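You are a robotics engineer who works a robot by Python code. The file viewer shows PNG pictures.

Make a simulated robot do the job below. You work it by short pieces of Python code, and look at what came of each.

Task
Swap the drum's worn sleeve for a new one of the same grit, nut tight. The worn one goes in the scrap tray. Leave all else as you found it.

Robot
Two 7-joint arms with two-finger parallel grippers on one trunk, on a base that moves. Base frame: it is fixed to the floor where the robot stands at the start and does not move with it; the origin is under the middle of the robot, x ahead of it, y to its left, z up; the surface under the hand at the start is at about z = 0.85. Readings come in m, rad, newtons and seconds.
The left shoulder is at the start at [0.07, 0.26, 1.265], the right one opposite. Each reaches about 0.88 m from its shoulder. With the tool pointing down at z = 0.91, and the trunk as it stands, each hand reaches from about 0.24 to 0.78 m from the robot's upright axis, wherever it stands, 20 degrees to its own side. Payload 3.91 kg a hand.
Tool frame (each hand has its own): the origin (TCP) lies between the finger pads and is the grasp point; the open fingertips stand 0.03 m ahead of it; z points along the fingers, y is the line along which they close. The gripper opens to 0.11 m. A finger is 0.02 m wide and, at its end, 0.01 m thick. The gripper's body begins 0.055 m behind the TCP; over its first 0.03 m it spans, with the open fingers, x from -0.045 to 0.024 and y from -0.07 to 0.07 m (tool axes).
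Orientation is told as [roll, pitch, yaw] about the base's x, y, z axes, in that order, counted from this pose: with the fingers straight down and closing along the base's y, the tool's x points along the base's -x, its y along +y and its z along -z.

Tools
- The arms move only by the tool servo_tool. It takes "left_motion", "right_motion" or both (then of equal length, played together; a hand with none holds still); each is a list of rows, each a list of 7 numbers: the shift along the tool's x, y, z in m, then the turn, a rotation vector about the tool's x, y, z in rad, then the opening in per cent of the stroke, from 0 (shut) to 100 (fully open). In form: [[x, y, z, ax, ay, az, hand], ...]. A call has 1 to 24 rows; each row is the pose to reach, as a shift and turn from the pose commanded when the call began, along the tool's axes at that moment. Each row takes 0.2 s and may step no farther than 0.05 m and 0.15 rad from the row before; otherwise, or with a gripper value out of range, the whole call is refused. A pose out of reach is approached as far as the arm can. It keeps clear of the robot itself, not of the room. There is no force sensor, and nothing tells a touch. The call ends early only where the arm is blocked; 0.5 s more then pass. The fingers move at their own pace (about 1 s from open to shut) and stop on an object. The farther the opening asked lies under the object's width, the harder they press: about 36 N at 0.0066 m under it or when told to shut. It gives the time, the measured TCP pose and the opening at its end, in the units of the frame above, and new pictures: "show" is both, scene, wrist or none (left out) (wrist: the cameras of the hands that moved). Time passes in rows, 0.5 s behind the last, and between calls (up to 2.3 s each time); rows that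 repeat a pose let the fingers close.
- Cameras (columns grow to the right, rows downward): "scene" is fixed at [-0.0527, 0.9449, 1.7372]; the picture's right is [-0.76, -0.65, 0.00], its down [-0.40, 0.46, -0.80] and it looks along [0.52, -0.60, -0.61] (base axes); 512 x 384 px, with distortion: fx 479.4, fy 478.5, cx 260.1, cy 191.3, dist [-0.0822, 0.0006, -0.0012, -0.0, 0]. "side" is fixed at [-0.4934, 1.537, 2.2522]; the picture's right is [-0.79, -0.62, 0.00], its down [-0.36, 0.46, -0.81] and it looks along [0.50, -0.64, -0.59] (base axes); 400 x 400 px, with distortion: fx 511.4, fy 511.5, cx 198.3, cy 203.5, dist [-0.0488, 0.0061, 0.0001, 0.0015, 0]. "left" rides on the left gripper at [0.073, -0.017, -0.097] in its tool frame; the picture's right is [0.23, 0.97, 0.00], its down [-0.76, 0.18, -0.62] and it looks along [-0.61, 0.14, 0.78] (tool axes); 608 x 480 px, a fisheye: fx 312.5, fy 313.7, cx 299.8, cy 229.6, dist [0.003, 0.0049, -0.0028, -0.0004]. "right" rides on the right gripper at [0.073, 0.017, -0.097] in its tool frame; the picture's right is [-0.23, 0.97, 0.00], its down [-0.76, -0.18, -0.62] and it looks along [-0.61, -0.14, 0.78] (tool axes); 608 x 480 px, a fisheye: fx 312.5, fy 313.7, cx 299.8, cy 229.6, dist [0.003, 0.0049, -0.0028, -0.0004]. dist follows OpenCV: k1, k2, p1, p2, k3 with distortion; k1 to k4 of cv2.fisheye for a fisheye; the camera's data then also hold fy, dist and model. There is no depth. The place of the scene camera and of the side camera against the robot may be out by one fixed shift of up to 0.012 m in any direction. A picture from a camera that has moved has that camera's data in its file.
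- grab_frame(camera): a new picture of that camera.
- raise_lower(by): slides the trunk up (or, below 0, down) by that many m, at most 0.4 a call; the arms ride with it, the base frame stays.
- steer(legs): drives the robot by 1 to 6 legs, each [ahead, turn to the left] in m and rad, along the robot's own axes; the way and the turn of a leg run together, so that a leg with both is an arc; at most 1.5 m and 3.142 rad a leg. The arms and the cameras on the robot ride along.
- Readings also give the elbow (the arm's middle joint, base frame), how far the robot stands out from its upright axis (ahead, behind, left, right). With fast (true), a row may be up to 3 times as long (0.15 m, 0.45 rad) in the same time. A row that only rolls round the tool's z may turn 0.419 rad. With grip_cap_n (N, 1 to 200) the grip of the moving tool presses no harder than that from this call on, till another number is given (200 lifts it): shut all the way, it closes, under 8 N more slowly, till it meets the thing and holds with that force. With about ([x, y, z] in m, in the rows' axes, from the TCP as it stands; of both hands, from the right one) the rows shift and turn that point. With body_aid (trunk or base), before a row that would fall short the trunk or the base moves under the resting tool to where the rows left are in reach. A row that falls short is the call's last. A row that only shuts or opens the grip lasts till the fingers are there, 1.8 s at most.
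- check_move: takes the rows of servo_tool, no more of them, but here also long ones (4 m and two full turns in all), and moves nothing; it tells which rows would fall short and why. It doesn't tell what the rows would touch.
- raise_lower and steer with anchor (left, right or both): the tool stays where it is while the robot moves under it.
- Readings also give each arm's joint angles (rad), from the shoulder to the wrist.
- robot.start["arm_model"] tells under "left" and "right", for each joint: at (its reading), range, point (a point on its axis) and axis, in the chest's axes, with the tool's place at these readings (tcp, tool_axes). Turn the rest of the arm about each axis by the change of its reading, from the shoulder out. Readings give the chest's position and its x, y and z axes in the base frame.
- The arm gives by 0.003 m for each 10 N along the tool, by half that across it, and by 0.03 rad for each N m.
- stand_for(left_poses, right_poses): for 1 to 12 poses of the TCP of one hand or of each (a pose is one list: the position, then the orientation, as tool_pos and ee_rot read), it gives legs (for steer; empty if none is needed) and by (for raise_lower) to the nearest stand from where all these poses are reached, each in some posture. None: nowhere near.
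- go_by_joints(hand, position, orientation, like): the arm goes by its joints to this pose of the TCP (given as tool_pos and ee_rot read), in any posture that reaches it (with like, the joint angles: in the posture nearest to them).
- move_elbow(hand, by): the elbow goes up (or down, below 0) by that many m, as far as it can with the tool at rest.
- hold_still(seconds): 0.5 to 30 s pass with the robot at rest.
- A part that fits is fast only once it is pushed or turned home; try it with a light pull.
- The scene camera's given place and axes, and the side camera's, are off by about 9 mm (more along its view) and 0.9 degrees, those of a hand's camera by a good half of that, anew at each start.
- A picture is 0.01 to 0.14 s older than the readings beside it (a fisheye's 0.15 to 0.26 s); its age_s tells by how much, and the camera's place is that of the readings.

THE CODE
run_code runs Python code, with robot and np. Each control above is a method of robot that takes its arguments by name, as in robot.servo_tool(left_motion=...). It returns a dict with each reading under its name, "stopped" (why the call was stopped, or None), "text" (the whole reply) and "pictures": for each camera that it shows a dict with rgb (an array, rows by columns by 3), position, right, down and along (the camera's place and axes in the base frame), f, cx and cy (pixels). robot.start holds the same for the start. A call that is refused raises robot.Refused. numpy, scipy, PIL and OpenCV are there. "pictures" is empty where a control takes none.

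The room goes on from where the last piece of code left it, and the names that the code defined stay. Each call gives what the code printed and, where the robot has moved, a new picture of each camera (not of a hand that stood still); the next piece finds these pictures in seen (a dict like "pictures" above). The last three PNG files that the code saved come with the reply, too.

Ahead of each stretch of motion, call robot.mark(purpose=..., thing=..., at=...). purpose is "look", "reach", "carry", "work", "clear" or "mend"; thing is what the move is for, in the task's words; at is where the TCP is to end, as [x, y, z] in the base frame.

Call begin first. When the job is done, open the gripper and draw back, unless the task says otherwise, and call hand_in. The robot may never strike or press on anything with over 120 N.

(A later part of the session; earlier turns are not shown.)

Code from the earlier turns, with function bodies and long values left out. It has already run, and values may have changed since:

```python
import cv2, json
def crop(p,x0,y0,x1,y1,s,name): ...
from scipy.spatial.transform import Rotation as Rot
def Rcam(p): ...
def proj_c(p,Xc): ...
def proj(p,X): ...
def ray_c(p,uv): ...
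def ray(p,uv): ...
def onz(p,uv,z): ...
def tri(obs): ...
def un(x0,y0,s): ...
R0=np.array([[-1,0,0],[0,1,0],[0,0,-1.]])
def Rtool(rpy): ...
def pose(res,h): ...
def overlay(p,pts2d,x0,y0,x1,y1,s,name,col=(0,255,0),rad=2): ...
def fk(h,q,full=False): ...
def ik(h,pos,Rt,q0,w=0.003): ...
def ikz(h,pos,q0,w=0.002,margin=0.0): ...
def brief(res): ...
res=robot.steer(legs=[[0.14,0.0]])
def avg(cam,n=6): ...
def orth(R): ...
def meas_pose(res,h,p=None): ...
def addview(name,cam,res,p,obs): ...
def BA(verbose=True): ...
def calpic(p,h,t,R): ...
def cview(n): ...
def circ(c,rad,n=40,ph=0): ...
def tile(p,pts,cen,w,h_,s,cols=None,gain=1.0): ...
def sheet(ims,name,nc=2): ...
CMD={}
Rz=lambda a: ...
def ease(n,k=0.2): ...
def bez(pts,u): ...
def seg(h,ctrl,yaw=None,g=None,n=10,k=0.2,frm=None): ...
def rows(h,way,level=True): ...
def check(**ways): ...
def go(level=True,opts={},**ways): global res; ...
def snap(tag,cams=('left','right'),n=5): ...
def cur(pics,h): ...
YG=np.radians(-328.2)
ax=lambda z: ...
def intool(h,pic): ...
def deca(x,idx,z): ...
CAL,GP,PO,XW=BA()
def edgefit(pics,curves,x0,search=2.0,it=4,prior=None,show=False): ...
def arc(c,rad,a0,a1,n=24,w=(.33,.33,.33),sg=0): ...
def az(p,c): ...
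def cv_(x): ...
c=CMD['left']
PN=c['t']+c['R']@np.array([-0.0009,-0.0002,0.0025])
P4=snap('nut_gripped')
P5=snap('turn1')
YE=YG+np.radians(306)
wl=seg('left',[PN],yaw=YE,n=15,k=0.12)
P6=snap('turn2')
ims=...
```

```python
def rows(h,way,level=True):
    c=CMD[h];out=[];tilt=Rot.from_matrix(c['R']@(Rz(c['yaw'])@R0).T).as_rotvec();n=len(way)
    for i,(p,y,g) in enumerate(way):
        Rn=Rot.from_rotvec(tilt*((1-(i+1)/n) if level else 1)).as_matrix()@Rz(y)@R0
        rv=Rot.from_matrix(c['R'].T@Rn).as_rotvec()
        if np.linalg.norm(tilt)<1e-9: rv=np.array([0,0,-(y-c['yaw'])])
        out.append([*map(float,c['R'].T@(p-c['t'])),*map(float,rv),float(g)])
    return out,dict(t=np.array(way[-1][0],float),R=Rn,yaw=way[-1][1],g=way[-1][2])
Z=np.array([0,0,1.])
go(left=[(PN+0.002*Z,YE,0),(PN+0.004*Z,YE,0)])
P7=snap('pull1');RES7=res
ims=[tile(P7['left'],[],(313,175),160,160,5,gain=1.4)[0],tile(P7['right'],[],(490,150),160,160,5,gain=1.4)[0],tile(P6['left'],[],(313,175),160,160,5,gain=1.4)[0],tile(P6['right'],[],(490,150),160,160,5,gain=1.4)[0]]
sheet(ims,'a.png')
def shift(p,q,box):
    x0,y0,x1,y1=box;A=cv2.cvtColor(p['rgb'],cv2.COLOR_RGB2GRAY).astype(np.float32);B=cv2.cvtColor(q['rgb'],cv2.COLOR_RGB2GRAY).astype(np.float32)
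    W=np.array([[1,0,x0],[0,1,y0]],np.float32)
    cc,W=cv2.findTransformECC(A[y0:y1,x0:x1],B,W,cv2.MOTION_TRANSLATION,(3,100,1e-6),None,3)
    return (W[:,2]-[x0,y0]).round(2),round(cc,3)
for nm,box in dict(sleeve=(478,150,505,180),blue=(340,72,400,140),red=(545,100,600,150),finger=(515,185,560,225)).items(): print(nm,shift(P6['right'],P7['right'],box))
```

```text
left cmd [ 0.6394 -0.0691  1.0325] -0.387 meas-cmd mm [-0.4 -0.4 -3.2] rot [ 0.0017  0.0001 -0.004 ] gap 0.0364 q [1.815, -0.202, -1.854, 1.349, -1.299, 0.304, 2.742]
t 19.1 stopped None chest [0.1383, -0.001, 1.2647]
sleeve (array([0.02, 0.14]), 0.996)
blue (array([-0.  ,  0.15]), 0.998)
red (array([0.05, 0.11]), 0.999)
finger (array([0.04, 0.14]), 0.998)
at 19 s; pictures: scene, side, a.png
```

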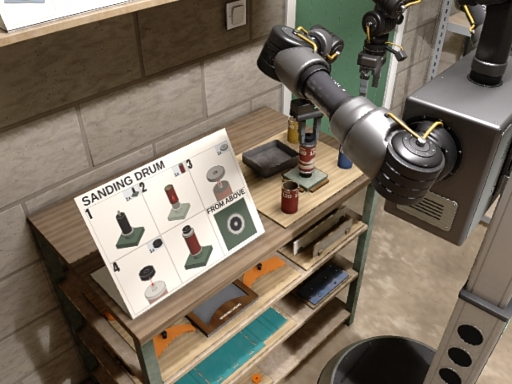

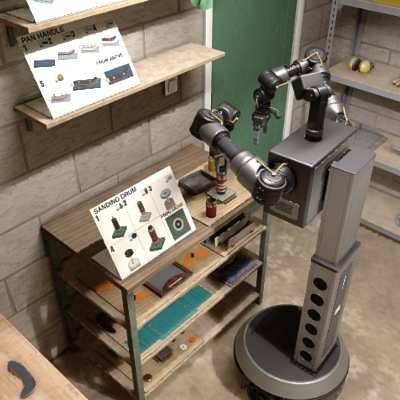

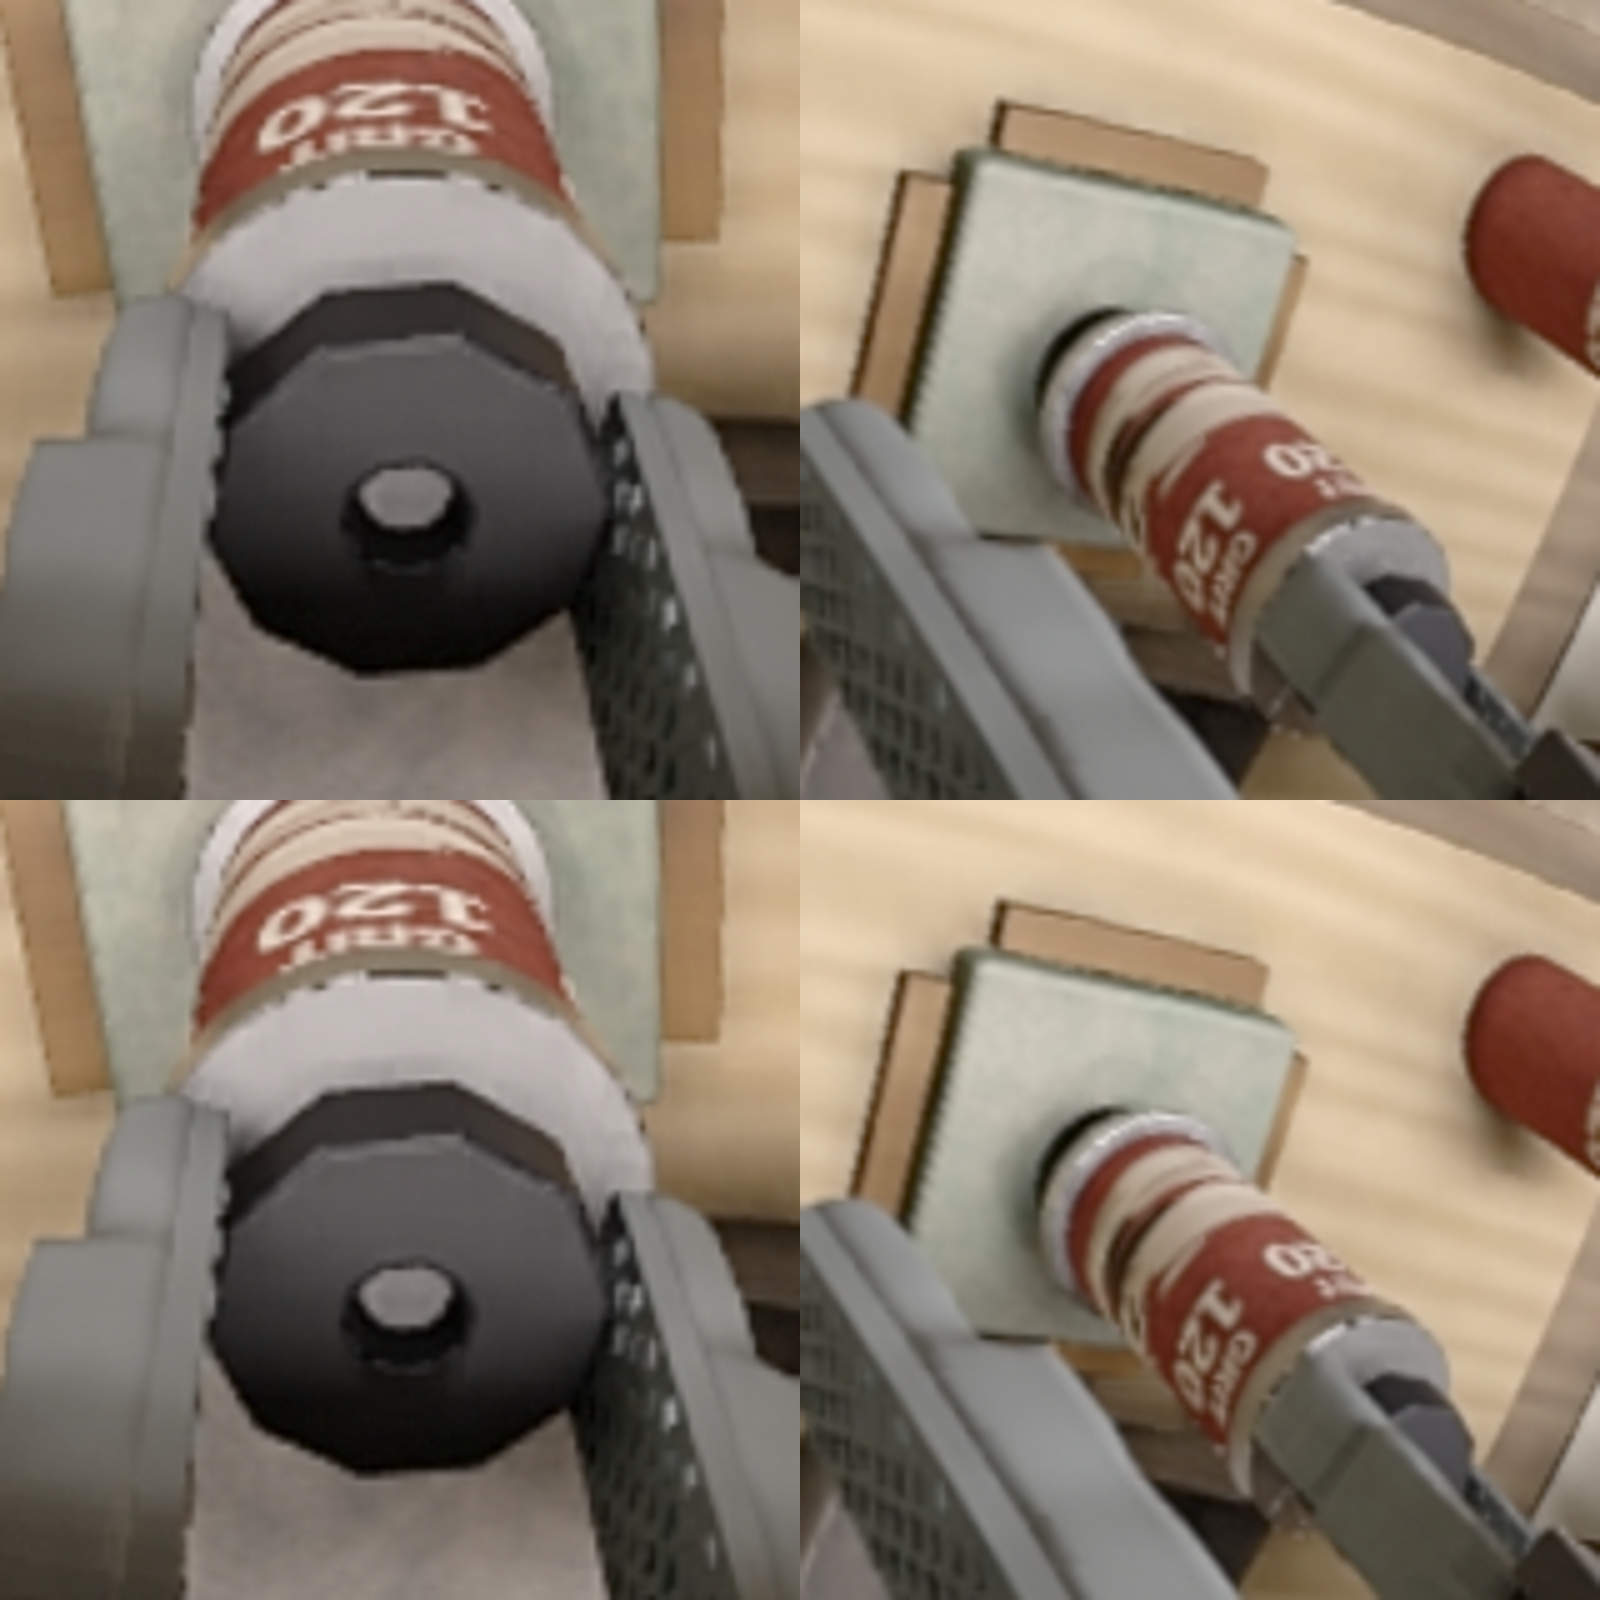

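```python
def go_checked(**ways):
    txt=check(**ways)
    if not txt.startswith('every row'): print('NOT MOVED:',txt);return False
    go(**ways);return res['stopped'] is None
YS=YG-np.radians(18)
p1=PN+0.0013*Z
robot.mark(purpose='work',thing='nut',at=p1.tolist())
wl=[(p1,YE,0),(p1,YE,45)]+seg('left',[p1],yaw=YS,g=45,n=16,k=0.1,frm=(p1,YE,45))+[(p1,YS,0)]
print(max(abs(np.diff([w[1] for w in wl]))))
ok=go_checked(left=wl)
P8=snap('regrip1');RES8=res
sheet([tile(P8['left'],[],(313,175),160,160,5,gain=1.4)[0],tile(P8['right'],[],(520,185),100,100,8,gain=1.4)[0]],'a.png')
```

```text
0.380159111022631
left cmd [ 0.6394 -0.0691  1.0298] -6.042 meas-cmd mm [ 0.4 -0.4 -0.7] rot [-0.0008 -0.0004 -0.0052] gap 0.0343 q [2.037, -0.286, -2.231, 1.454, -0.813, 0.527, -2.679]
t 24.2 stopped None chest [0.1389, -0.0007, 1.266]
at 24 s; pictures: scene, left, side, a.png
```

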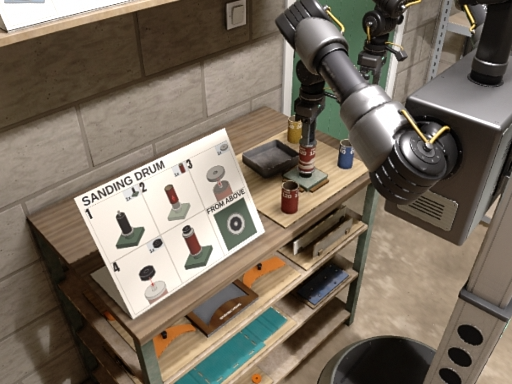

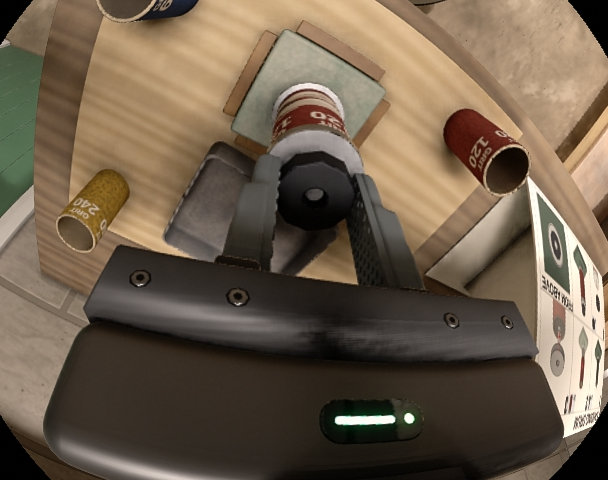

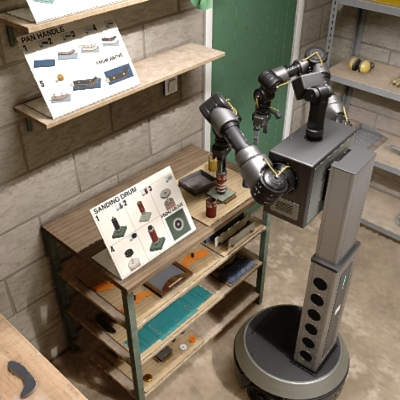

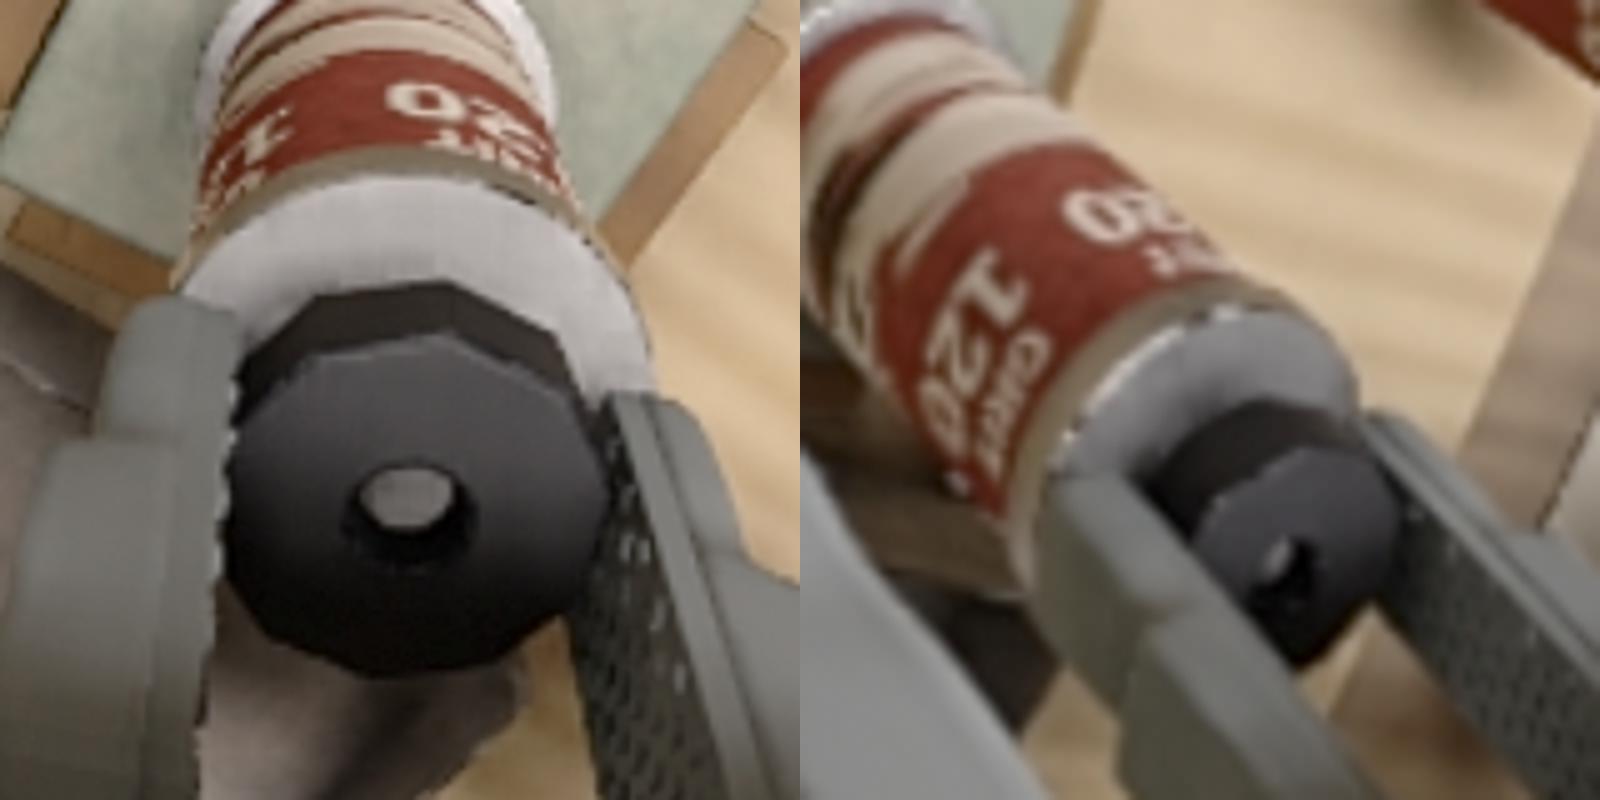

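```python
p2=p1+0.003*Z
wl=[(p2,YS,0)]+seg('left',[p2],yaw=YE,g=0,n=17,k=0.1,frm=(p2,YS,0))
ok=go_checked(left=wl)
P9=snap('turn3');RES9=res
sheet([tile(P9['left'],[],(313,175),160,160,5,gain=1.4)[0],tile(P9['right'],[],(520,185),100,100,8,gain=1.4)[0],tile(P6['left'],[],(313,175),160,160,5,gain=1.4)[0],tile(P6['right'],[],(520,185),100,100,8,gain=1.4)[0]],'a.png')
for nm,box in dict(sleeve=(478,150,505,180),blue=(340,72,400,140),red=(545,100,600,150),finger=(515,195,560,235)).items(): print(nm,shift(P6['right'],P9['right'],box))
```

```text
left cmd [ 0.6394 -0.0691  1.0328] -0.387 meas-cmd mm [ 1.7 -0.2 -2.5] rot [-0.001  -0.0006 -0.0009] gap 0.0342 q [1.817, -0.201, -1.85, 1.344, -1.302, 0.307, 2.738]
t 28.1 stopped None chest [0.1382, -0.0005, 1.2631]
sleeve (array([0.59, 0.22]), 0.996)
blue (array([ 0.31, -0.33]), 0.997)
red (array([ 0.4 , -0.14]), 0.998)
finger (array([ 1.44, -0.89]), 0.873)
at 28 s; pictures: scene, left, side, a.png
```

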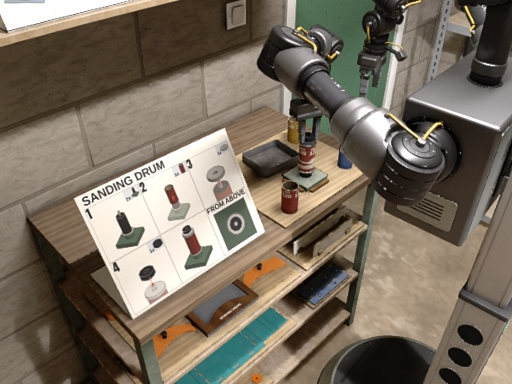

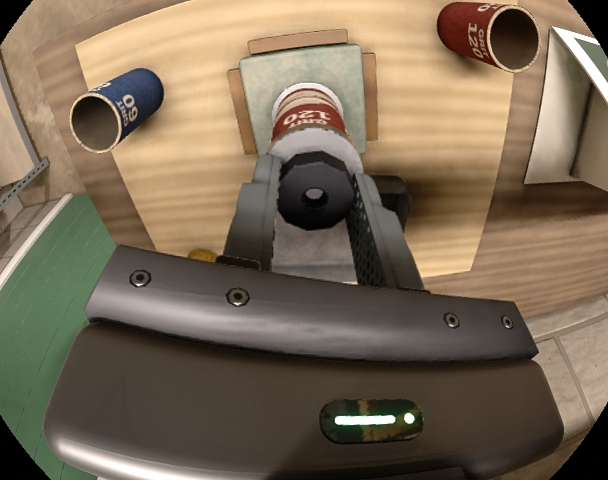

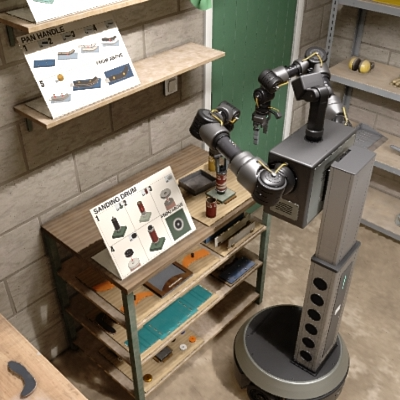

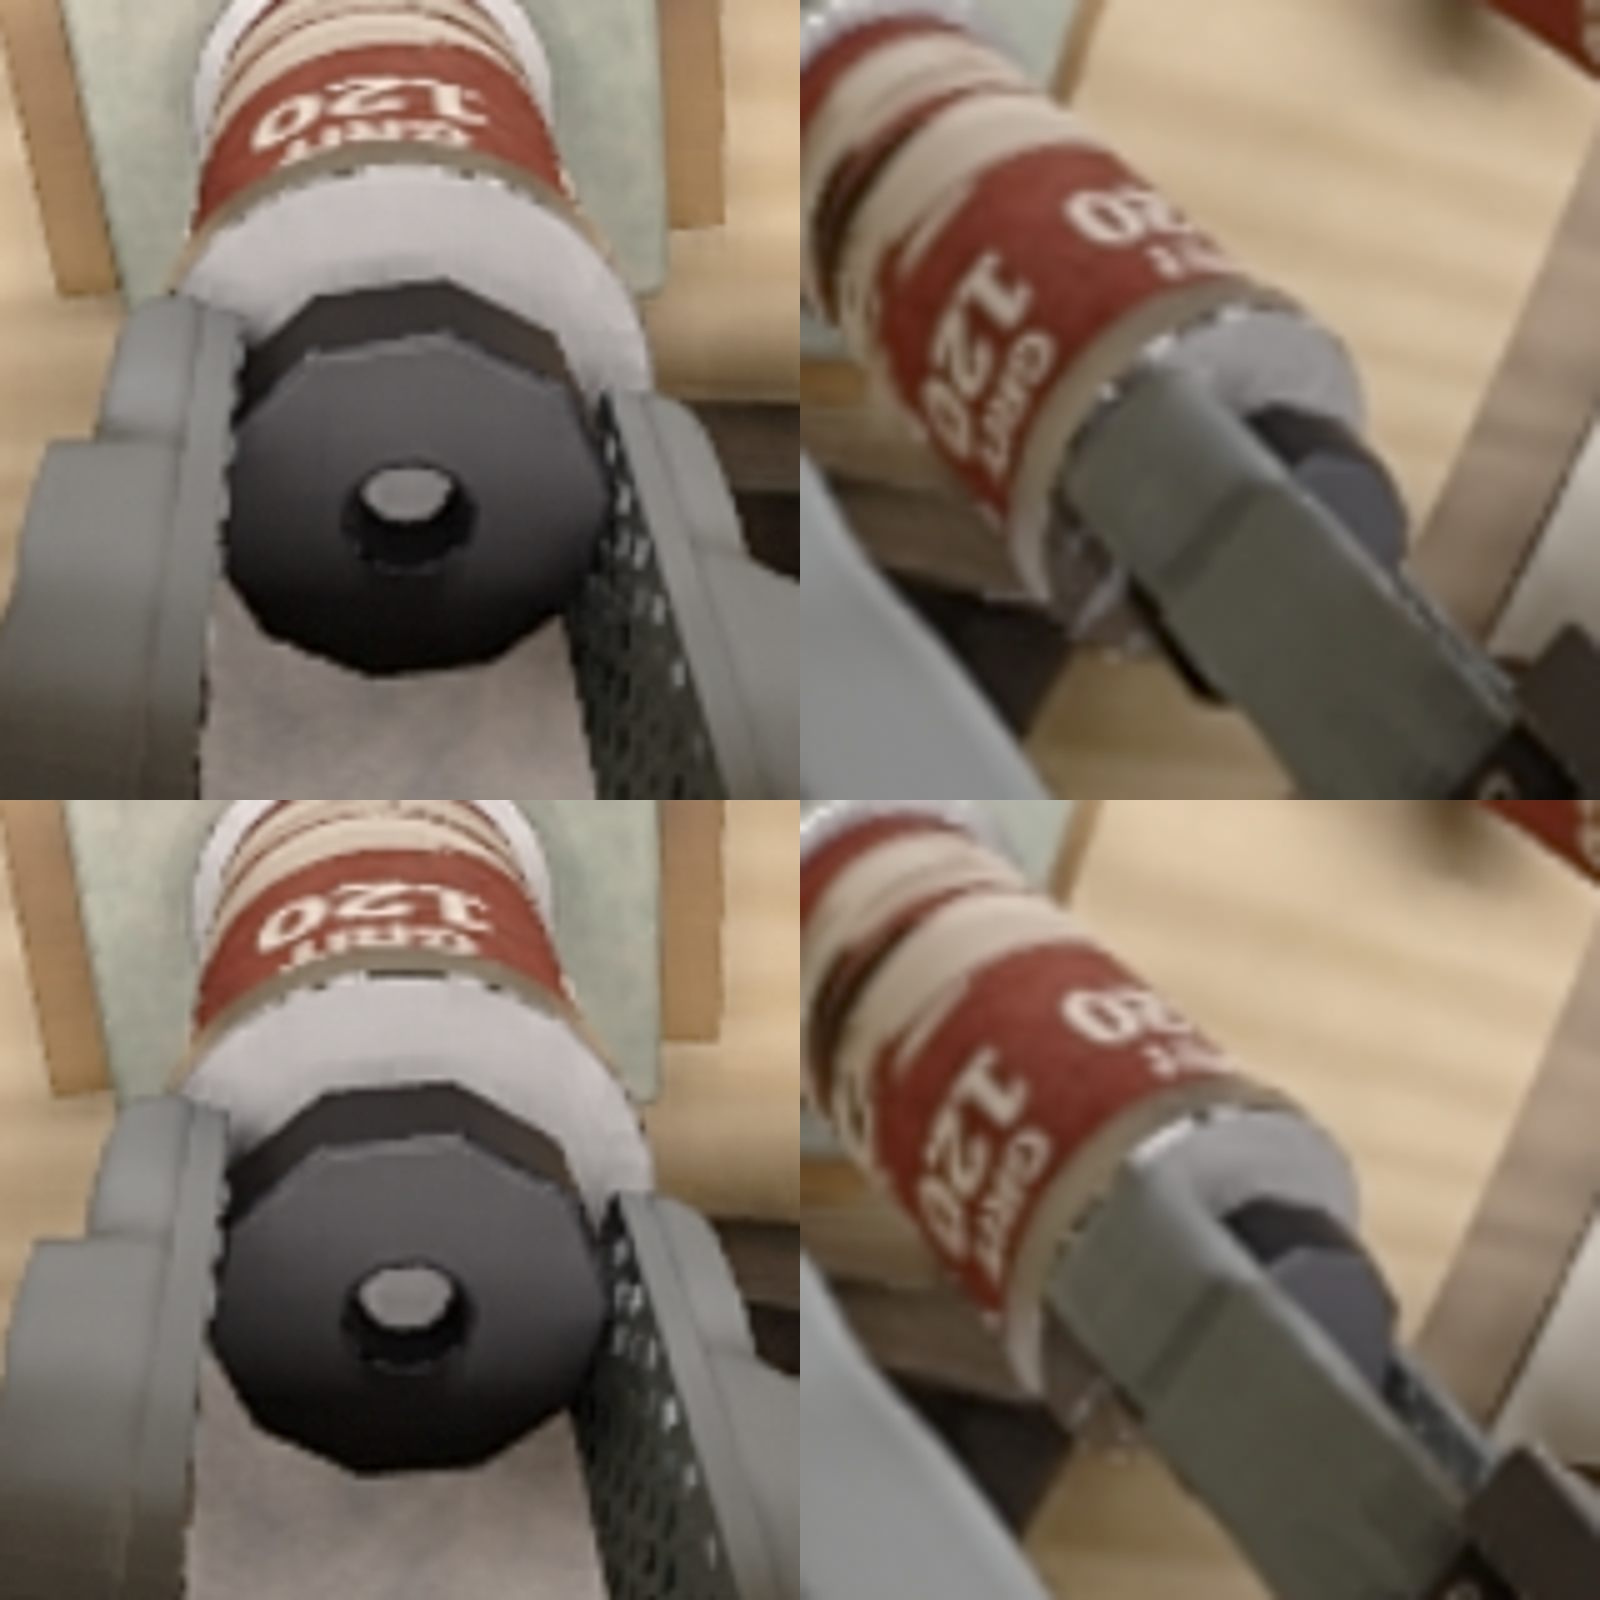

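```python
g_=robot.grab_frame(camera='left');print(g_['text']);print({k:v for k,v in g_['pictures']['left'].items() if k!='rgb'})
P9b=snap('turn3b')
print(shift(P9['left'],P9b['left'],(440,5,545,80)),shift(P6['left'],P9b['left'],(440,5,545,80)),shift(P6['left'],P7['left'],(440,5,545,80)))
ims=[]
for pics,rs in ((P7,RES7),(P9b,RES9)):
    t,R,_=meas_pose(rs,'left',pics['left']);p=calpic(pics['left'],'left',t,R)
    ims.append(tile(p,[np.array(list(XW.values()))],(304,110),608,220,3)[0])
sheet(ims,'a.png',1)
```

```text
taken
{'position': array([ 0.5668, -0.0583,  1.1282]), 'right': array([ 0.1578,  0.9875, -0.0013]), 'down': array([ 0.7708, -0.1223,  0.6252]), 'along': array([ 0.6172, -0.0997, -0.7805]), 'f': 312.5, 'cx': 299.8, 'cy': 229.6, 'fy': 313.7, 'dist': array([ 0.003 ,  0.0049, -0.0028, -0.0004]), 'model': 'fisheye', 'age_s': 0.176}
(array([0.01, 0.03]), 1.0) (array([-2.6 , -7.17]), 0.978) (array([-0.13, -0.31]), 0.998)
at 28 s; pictures: a.png
```

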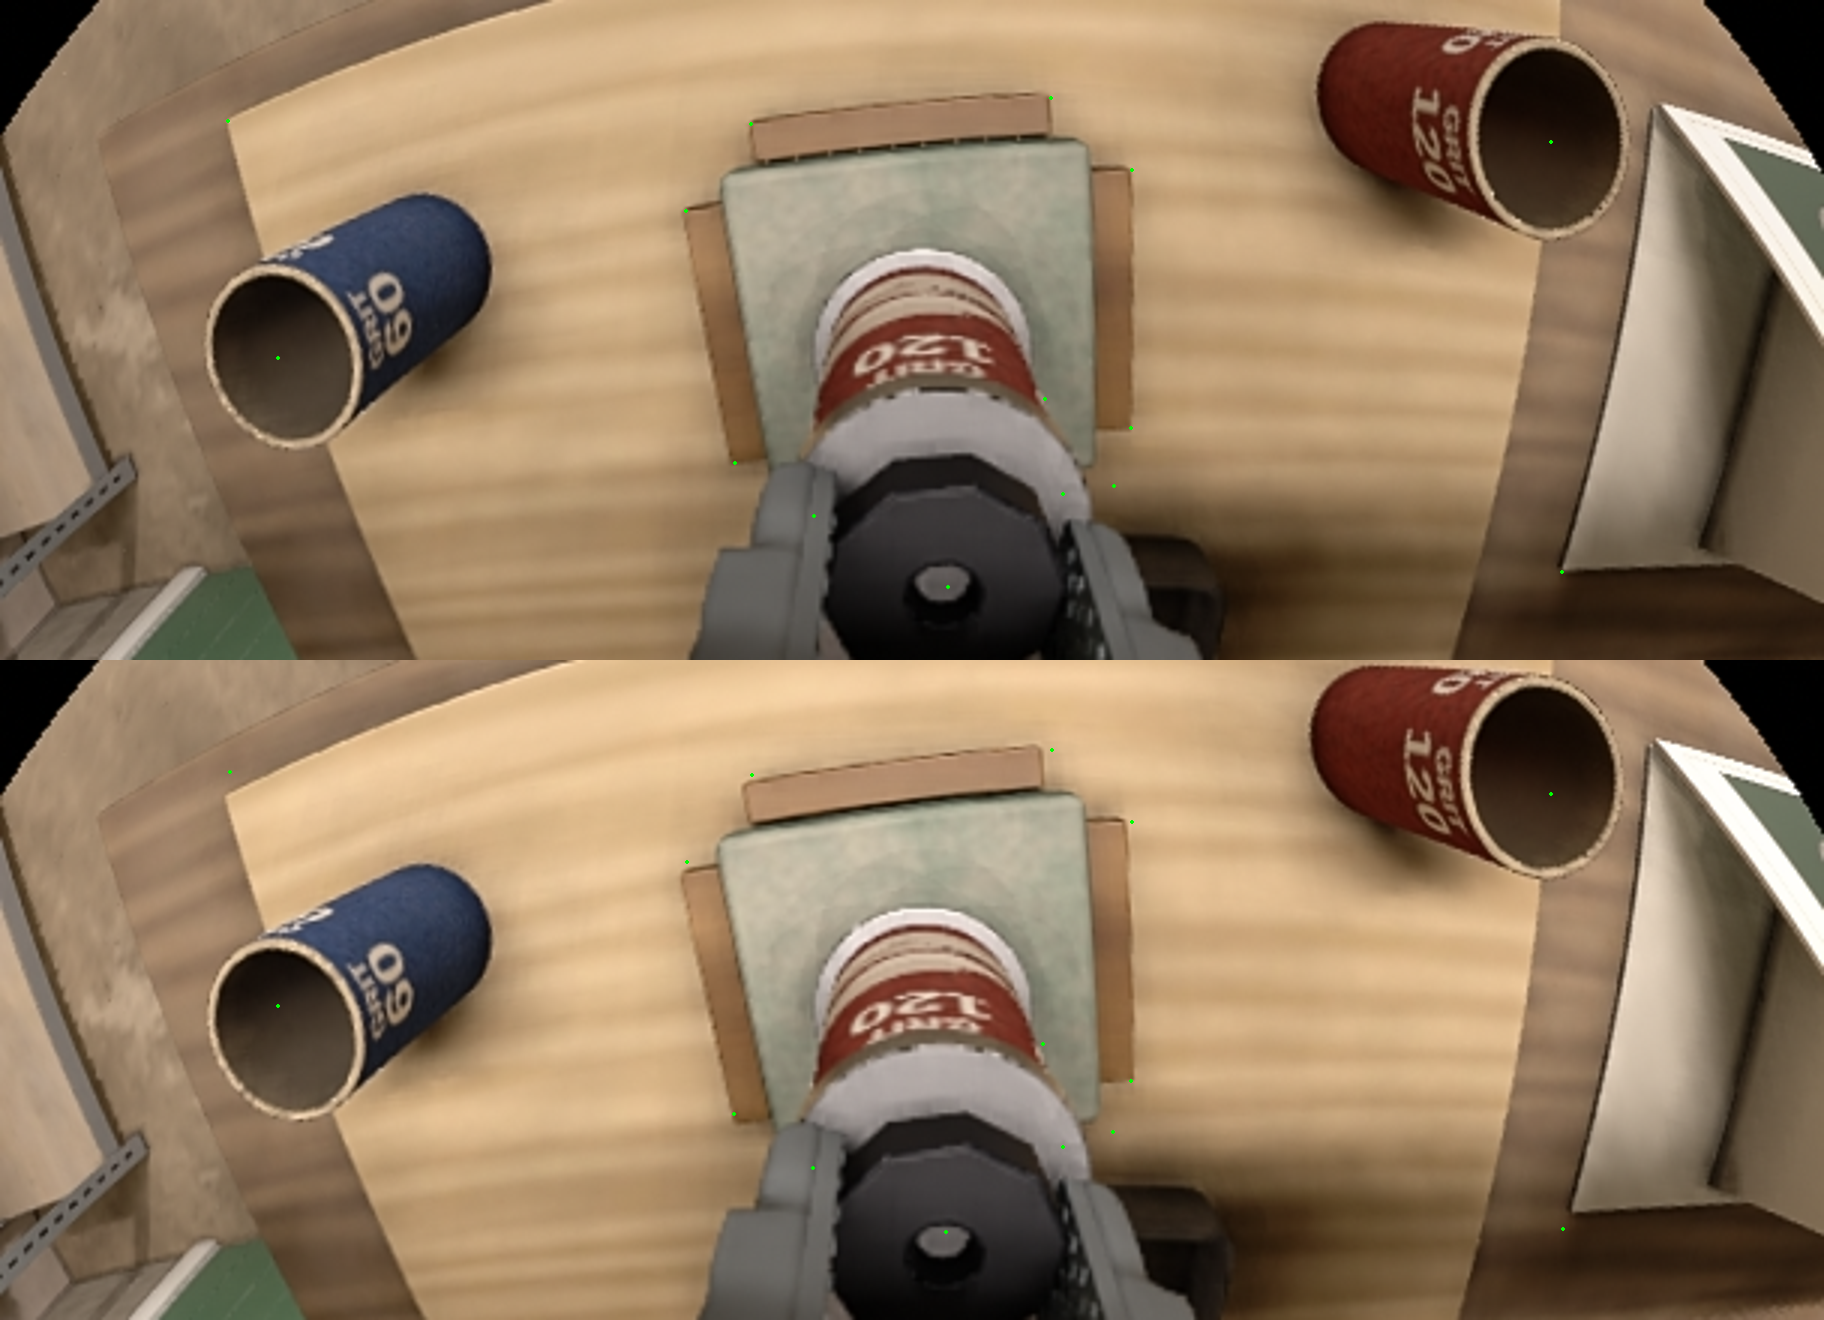

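```python
def roll(h,p,y0,y1,g,vmax=0.40):
    d=y1-y0;head=[0.15,0.3];tail=[0.25,0.1,0.02];m=abs(d)-sum(head)-sum(tail);n=int(np.ceil(m/vmax))
    st=np.cumsum(head+[m/n]*n+tail)*np.sign(d)
    return [(np.array(p),y0+s_,g) for s_ in st]
p1=PN+0.0027*Z
wl=[(p1,YE,0),(p1,YE,45)]+roll('left',p1,YE,YS,45)+[(p1,YS,0)]
ok=go_checked(left=wl)
P10=snap('regrip2');RES10=res
if ok and 0.033<res['left_finger_gap']<0.038:
    p2=p1+0.003*Z
    ok=go_checked(left=[(p2,YS,0)]+roll('left',p2,YS,YE,0))
P11=snap('turn4');RES11=res
sheet([tile(q['left'],[],(313,175),160,160,5,gain=1.4)[0] for q in (P10,P11)]+[tile(q['right'],[],(520,185),100,100,8,gain=1.4)[0] for q in (P10,P11)],'a.png')
```

```text
left cmd [ 0.6394 -0.0691  1.0312] -6.042 meas-cmd mm [ 0.6  0.9 -1.1] rot [ 0.001  -0.0004  0.0026] gap 0.0355 q [2.025, -0.278, -2.201, 1.445, -0.859, 0.52, -2.695]
t 33.6 stopped None chest [0.1385, -0.0009, 1.2644]
left cmd [ 0.6394 -0.0691  1.0342] -0.387 meas-cmd mm [ 1.  -0.7 -1. ] rot [ 0.0021  0.0003 -0.0021] gap 0.0343 q [1.829, -0.208, -1.874, 1.344, -1.279, 0.326, 2.744]
t 37.7 stopped None chest [0.1391, -0.0003, 1.2668]
at 38 s; pictures: scene, side, a.png
```

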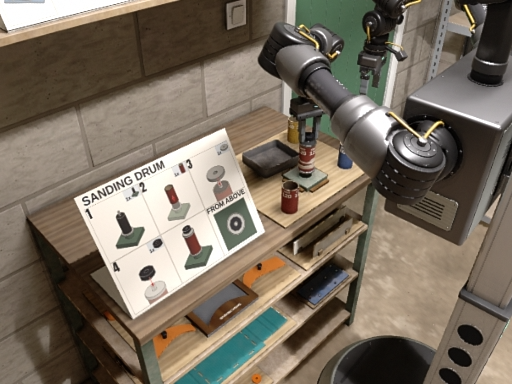

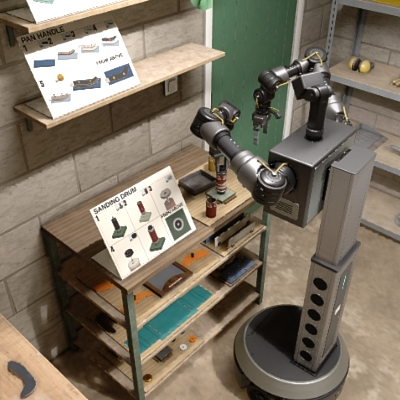

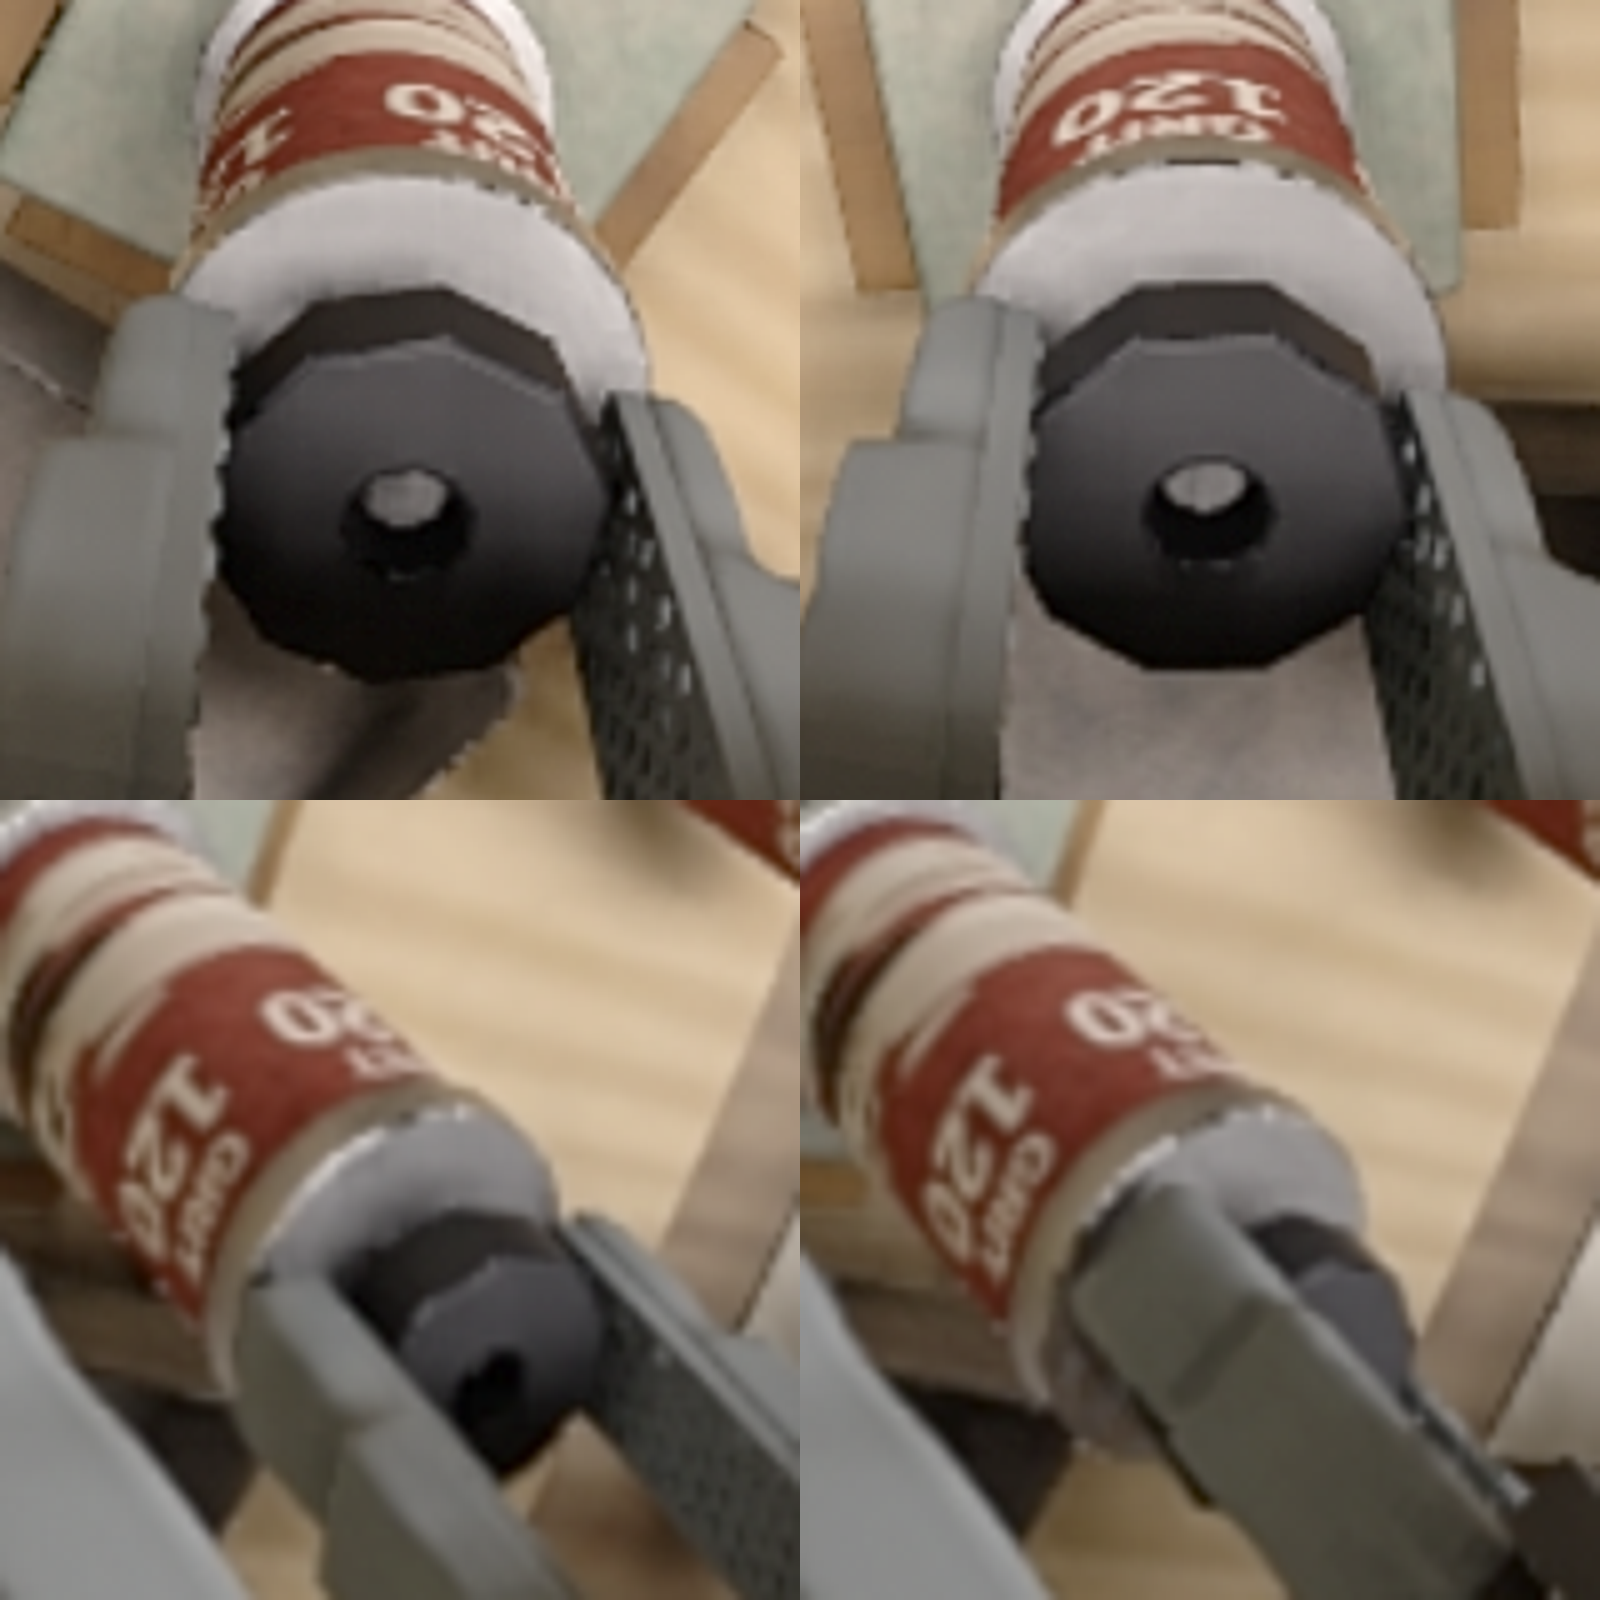

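```python
from scipy.ndimage import map_coordinates,gaussian_filter
for nm,q in (('P4',P4),('P5',P5),('P6',P6),('P7',P7),('P8',P8),('P9',P9),('P10',P10),('P11',P11)):
    pt=intool('left',q['left']);img=gaussian_filter(q['left']['rgb'].astype(float),0.5)
    def edge(col,y0,y1,w,sg):
        ys=np.arange(y0,y1,0.05);I=img@np.array(w)
        pr_=np.mean([map_coordinates(I,[ys,np.full_like(ys,c_)],order=3) for c_ in col],0)
        G=np.gradient(pr_)*sg;return ys[G.argmax()]
    W=(.33,.33,.33)
    wtop=edge(np.arange(308,318),126,136,W,1);wbot=edge(np.arange(308,318),119,127.5,(-.5,1,0),1)
    stud=edge([313,314],193,206,W,-1);hole=edge([313,314,315],184,191,W,1);nb=edge([308,309,310,311,312],146,156,W,-1);nf=edge([312,314,316],224,234,W,-1)
    print(nm,np.round([wbot,wtop,nb,hole,stud,nf],2),'stud-nutmid',round(stud-(nb+nf)/2,2),'washer-nutmid',round(wbot-(nb+nf)/2,2))
pt=intool('left',P4['left'])
for X in ([-0.004,0,0.021],[0.0253,0,0.042],[0.0177,0,0.028],[-0.0177,0,0.018]):
    print(proj(pt,X),proj(pt,np.array(X)+[0,0,0.001])-proj(pt,X),proj(pt,np.array(X)+[0.001,0,0])-proj(pt,X))
for nm,box in dict(sleeve=(478,150,505,180),blue=(340,72,400,140),red=(545,100,600,150),finger=(520,195,560,235)).items(): print(nm,shift(P6['right'],P11['right'],box))
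pr_=cview('r2');print(proj(pr_,[0.635,-0.09,1.021])-proj(pr_,[0.635,-0.09,1.02]))
```

```text
P4 [124.9  131.3  151.7  188.5  200.95 227.1 ] stud-nutmid 11.55 washer-nutmid -64.5
P5 [120.35 131.35 151.05 184.25 201.05 231.8 ] stud-nutmid 9.63 washer-nutmid -71.08
P6 [119.95 130.3  151.95 188.5  199.6  227.  ] stud-nutmid 10.13 washer-nutmid -69.53
P7 [119.95 130.3  152.   188.5  199.6  227.05] stud-nutmid 10.08 washer-nutmid -69.58
P8 [123.45 130.1  151.75 188.5  199.6  231.95] stud-nutmid 7.75 washer-nutmid -68.4
P9 [127.45 127.55 151.75 188.5  198.4  231.85] stud-nutmid 6.6 washer-nutmid -64.35
P10 [123.6  130.15 152.8  189.4  199.55 228.3 ] stud-nutmid 9.0 washer-nutmid -66.95
P11 [127.45 127.6  150.65 187.45 196.65 230.85] stud-nutmid 5.9 washer-nutmid -63.3
[[312.1287 198.6459]] [[-0.0813 -1.1586]] [[ 0.5253 -1.7565]]
[[325.1673 125.4324]] [[-0.1608 -0.6861]] [[ 0.5351 -1.8798]]
[[323.2037 151.1016]] [[-0.1556 -0.9   ]] [[ 0.5718 -1.9529]]
[[305.4206 225.2103]] [[-0.0412 -1.261 ]] [[ 0.4839 -1.5987]]
sleeve (array([0.58, 0.54]), 0.996)
blue (array([0.42, 0.03]), 0.997)
red (array([0.42, 0.09]), 0.997)
finger (array([ 1.17, -0.21]), 0.927)
[[0.5456 0.6383]]
at 38 s; pictures: none, as the robot has not moved
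```

```python
def nutmeas(q):
    img=gaussian_filter(q['left']['rgb'].astype(float),(0.5,0.5,0))
    def edge(col,y0,y1,w,sg):
        ys=np.arange(y0,y1,0.05);I=img@np.array(w)
        pr_=np.mean([map_coordinates(I,[ys,np.full_like(ys,c_)],order=3) for c_ in col],0)
        return ys[(np.gradient(pr_)*sg).argmax()]
    W=(.33,.33,.33)
    hole=edge([313,314,315],184,191,W,1);stud=edge([313,314],hole+1,206,W,-1);nb=edge([310,311,312,313,314,315],146,156,W,-1)
    wb=edge(np.arange(310,320),112,130,(-1,1,0),1)
    return dict(hole=hole.round(2),stud=stud.round(2),nb=nb.round(2),wb=wb.round(2),stud_nb=(stud-nb).round(2),wb_nb=(wb-nb).round(2))
for q in (P4,P6,P8,P9,P10,P11): print(nutmeas(q))
TURN=954.;STROKES=[]
def unscrew():
    global TURN
    p1=PN+(0.00125*TURN/360)*Z
    robot.mark(purpose='work',thing='nut',at=p1.tolist())
    ok=go_checked(left=[(p1,YE,0),(p1,YE,45)]+roll('left',p1,YE,YS,45)+[(p1,YS,0)])
    A=snap('regrip')
    if ok and 0.033<res['left_finger_gap']<0.038:
        p2=p1+0.003*Z
        ok=go_checked(left=[(p2,YS,0)]+roll('left',p2,YS,YE,0));TURN+=324
    B=snap('turn');STROKES.append((A,B,res))
    print(nutmeas(A));print(nutmeas(B))
    sheet([tile(q['left'],[],(313,175),160,160,5,gain=1.4)[0] for q in (A,B)]+[tile(q['right'],[],(520,185),100,100,8,gain=1.4)[0] for q in (A,B)],'a.png')
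unscrew()
```

```text
{'hole': np.float64(188.5), 'stud': np.float64(200.95), 'nb': np.float64(150.95), 'wb': np.float64(124.7), 'stud_nb': np.float64(50.0), 'wb_nb': np.float64(-26.25)}
{'hole': np.float64(188.5), 'stud': np.float64(199.6), 'nb': np.float64(151.3), 'wb': np.float64(120.0), 'stud_nb': np.float64(48.3), 'wb_nb': np.float64(-31.3)}
{'hole': np.float64(188.5), 'stud': np.float64(199.6), 'nb': np.float64(150.75), 'wb': np.float64(123.4), 'stud_nb': np.float64(48.85), 'wb_nb': np.float64(-27.35)}
{'hole': np.float64(188.5), 'stud': np.float64(198.4), 'nb': np.float64(150.7), 'wb': np.float64(118.75), 'stud_nb': np.float64(47.7), 'wb_nb': np.float64(-31.95)}
{'hole': np.float64(189.4), 'stud': np.float64(199.55), 'nb': np.float64(152.25), 'wb': np.float64(123.65), 'stud_nb': np.float64(47.3), 'wb_nb': np.float64(-28.6)}
{'hole': np.float64(187.45), 'stud': np.float64(196.65), 'nb': np.float64(150.65), 'wb': np.float64(117.75), 'stud_nb': np.float64(46.0), 'wb_nb': np.float64(-32.9)}
left cmd [ 0.6394 -0.0691  1.0318] -6.042 meas-cmd mm [ 0.5 -0.  -0.6] rot [ 0.004  -0.0002 -0.0019] gap 0.0356 q [2.021, -0.278, -2.197, 1.442, -0.866, 0.518, -2.704]
t 43.2 stopped None chest [0.1392, -0.0005, 1.2667]
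left cmd [ 0.6394 -0.0691  1.0348] -0.387 meas-cmd mm [ 0.7 -0.6 -2. ] rot [ 0.0025 -0.0011 -0.0026] gap 0.0355 q [1.831, -0.206, -1.871, 1.349, -1.283, 0.323, 2.747]
t 47.4 stopped None chest [0.1392, -0.0, 1.265]
{'hole': np.float64(189.55), 'stud': np.float64(198.25), 'nb': np.float64(152.15), 'wb': np.float64(122.4), 'stud_nb': np.float64(46.1), 'wb_nb': np.float64(-29.75)}
{'hole': np.float64(188.6), 'stud': np.float64(195.7), 'nb': np.float64(152.1), 'wb': np.float64(117.75), 'stud_nb': np.float64(43.6), 'wb_nb': np.float64(-34.35)}
at 47 s; pictures: scene, side, a.png
```

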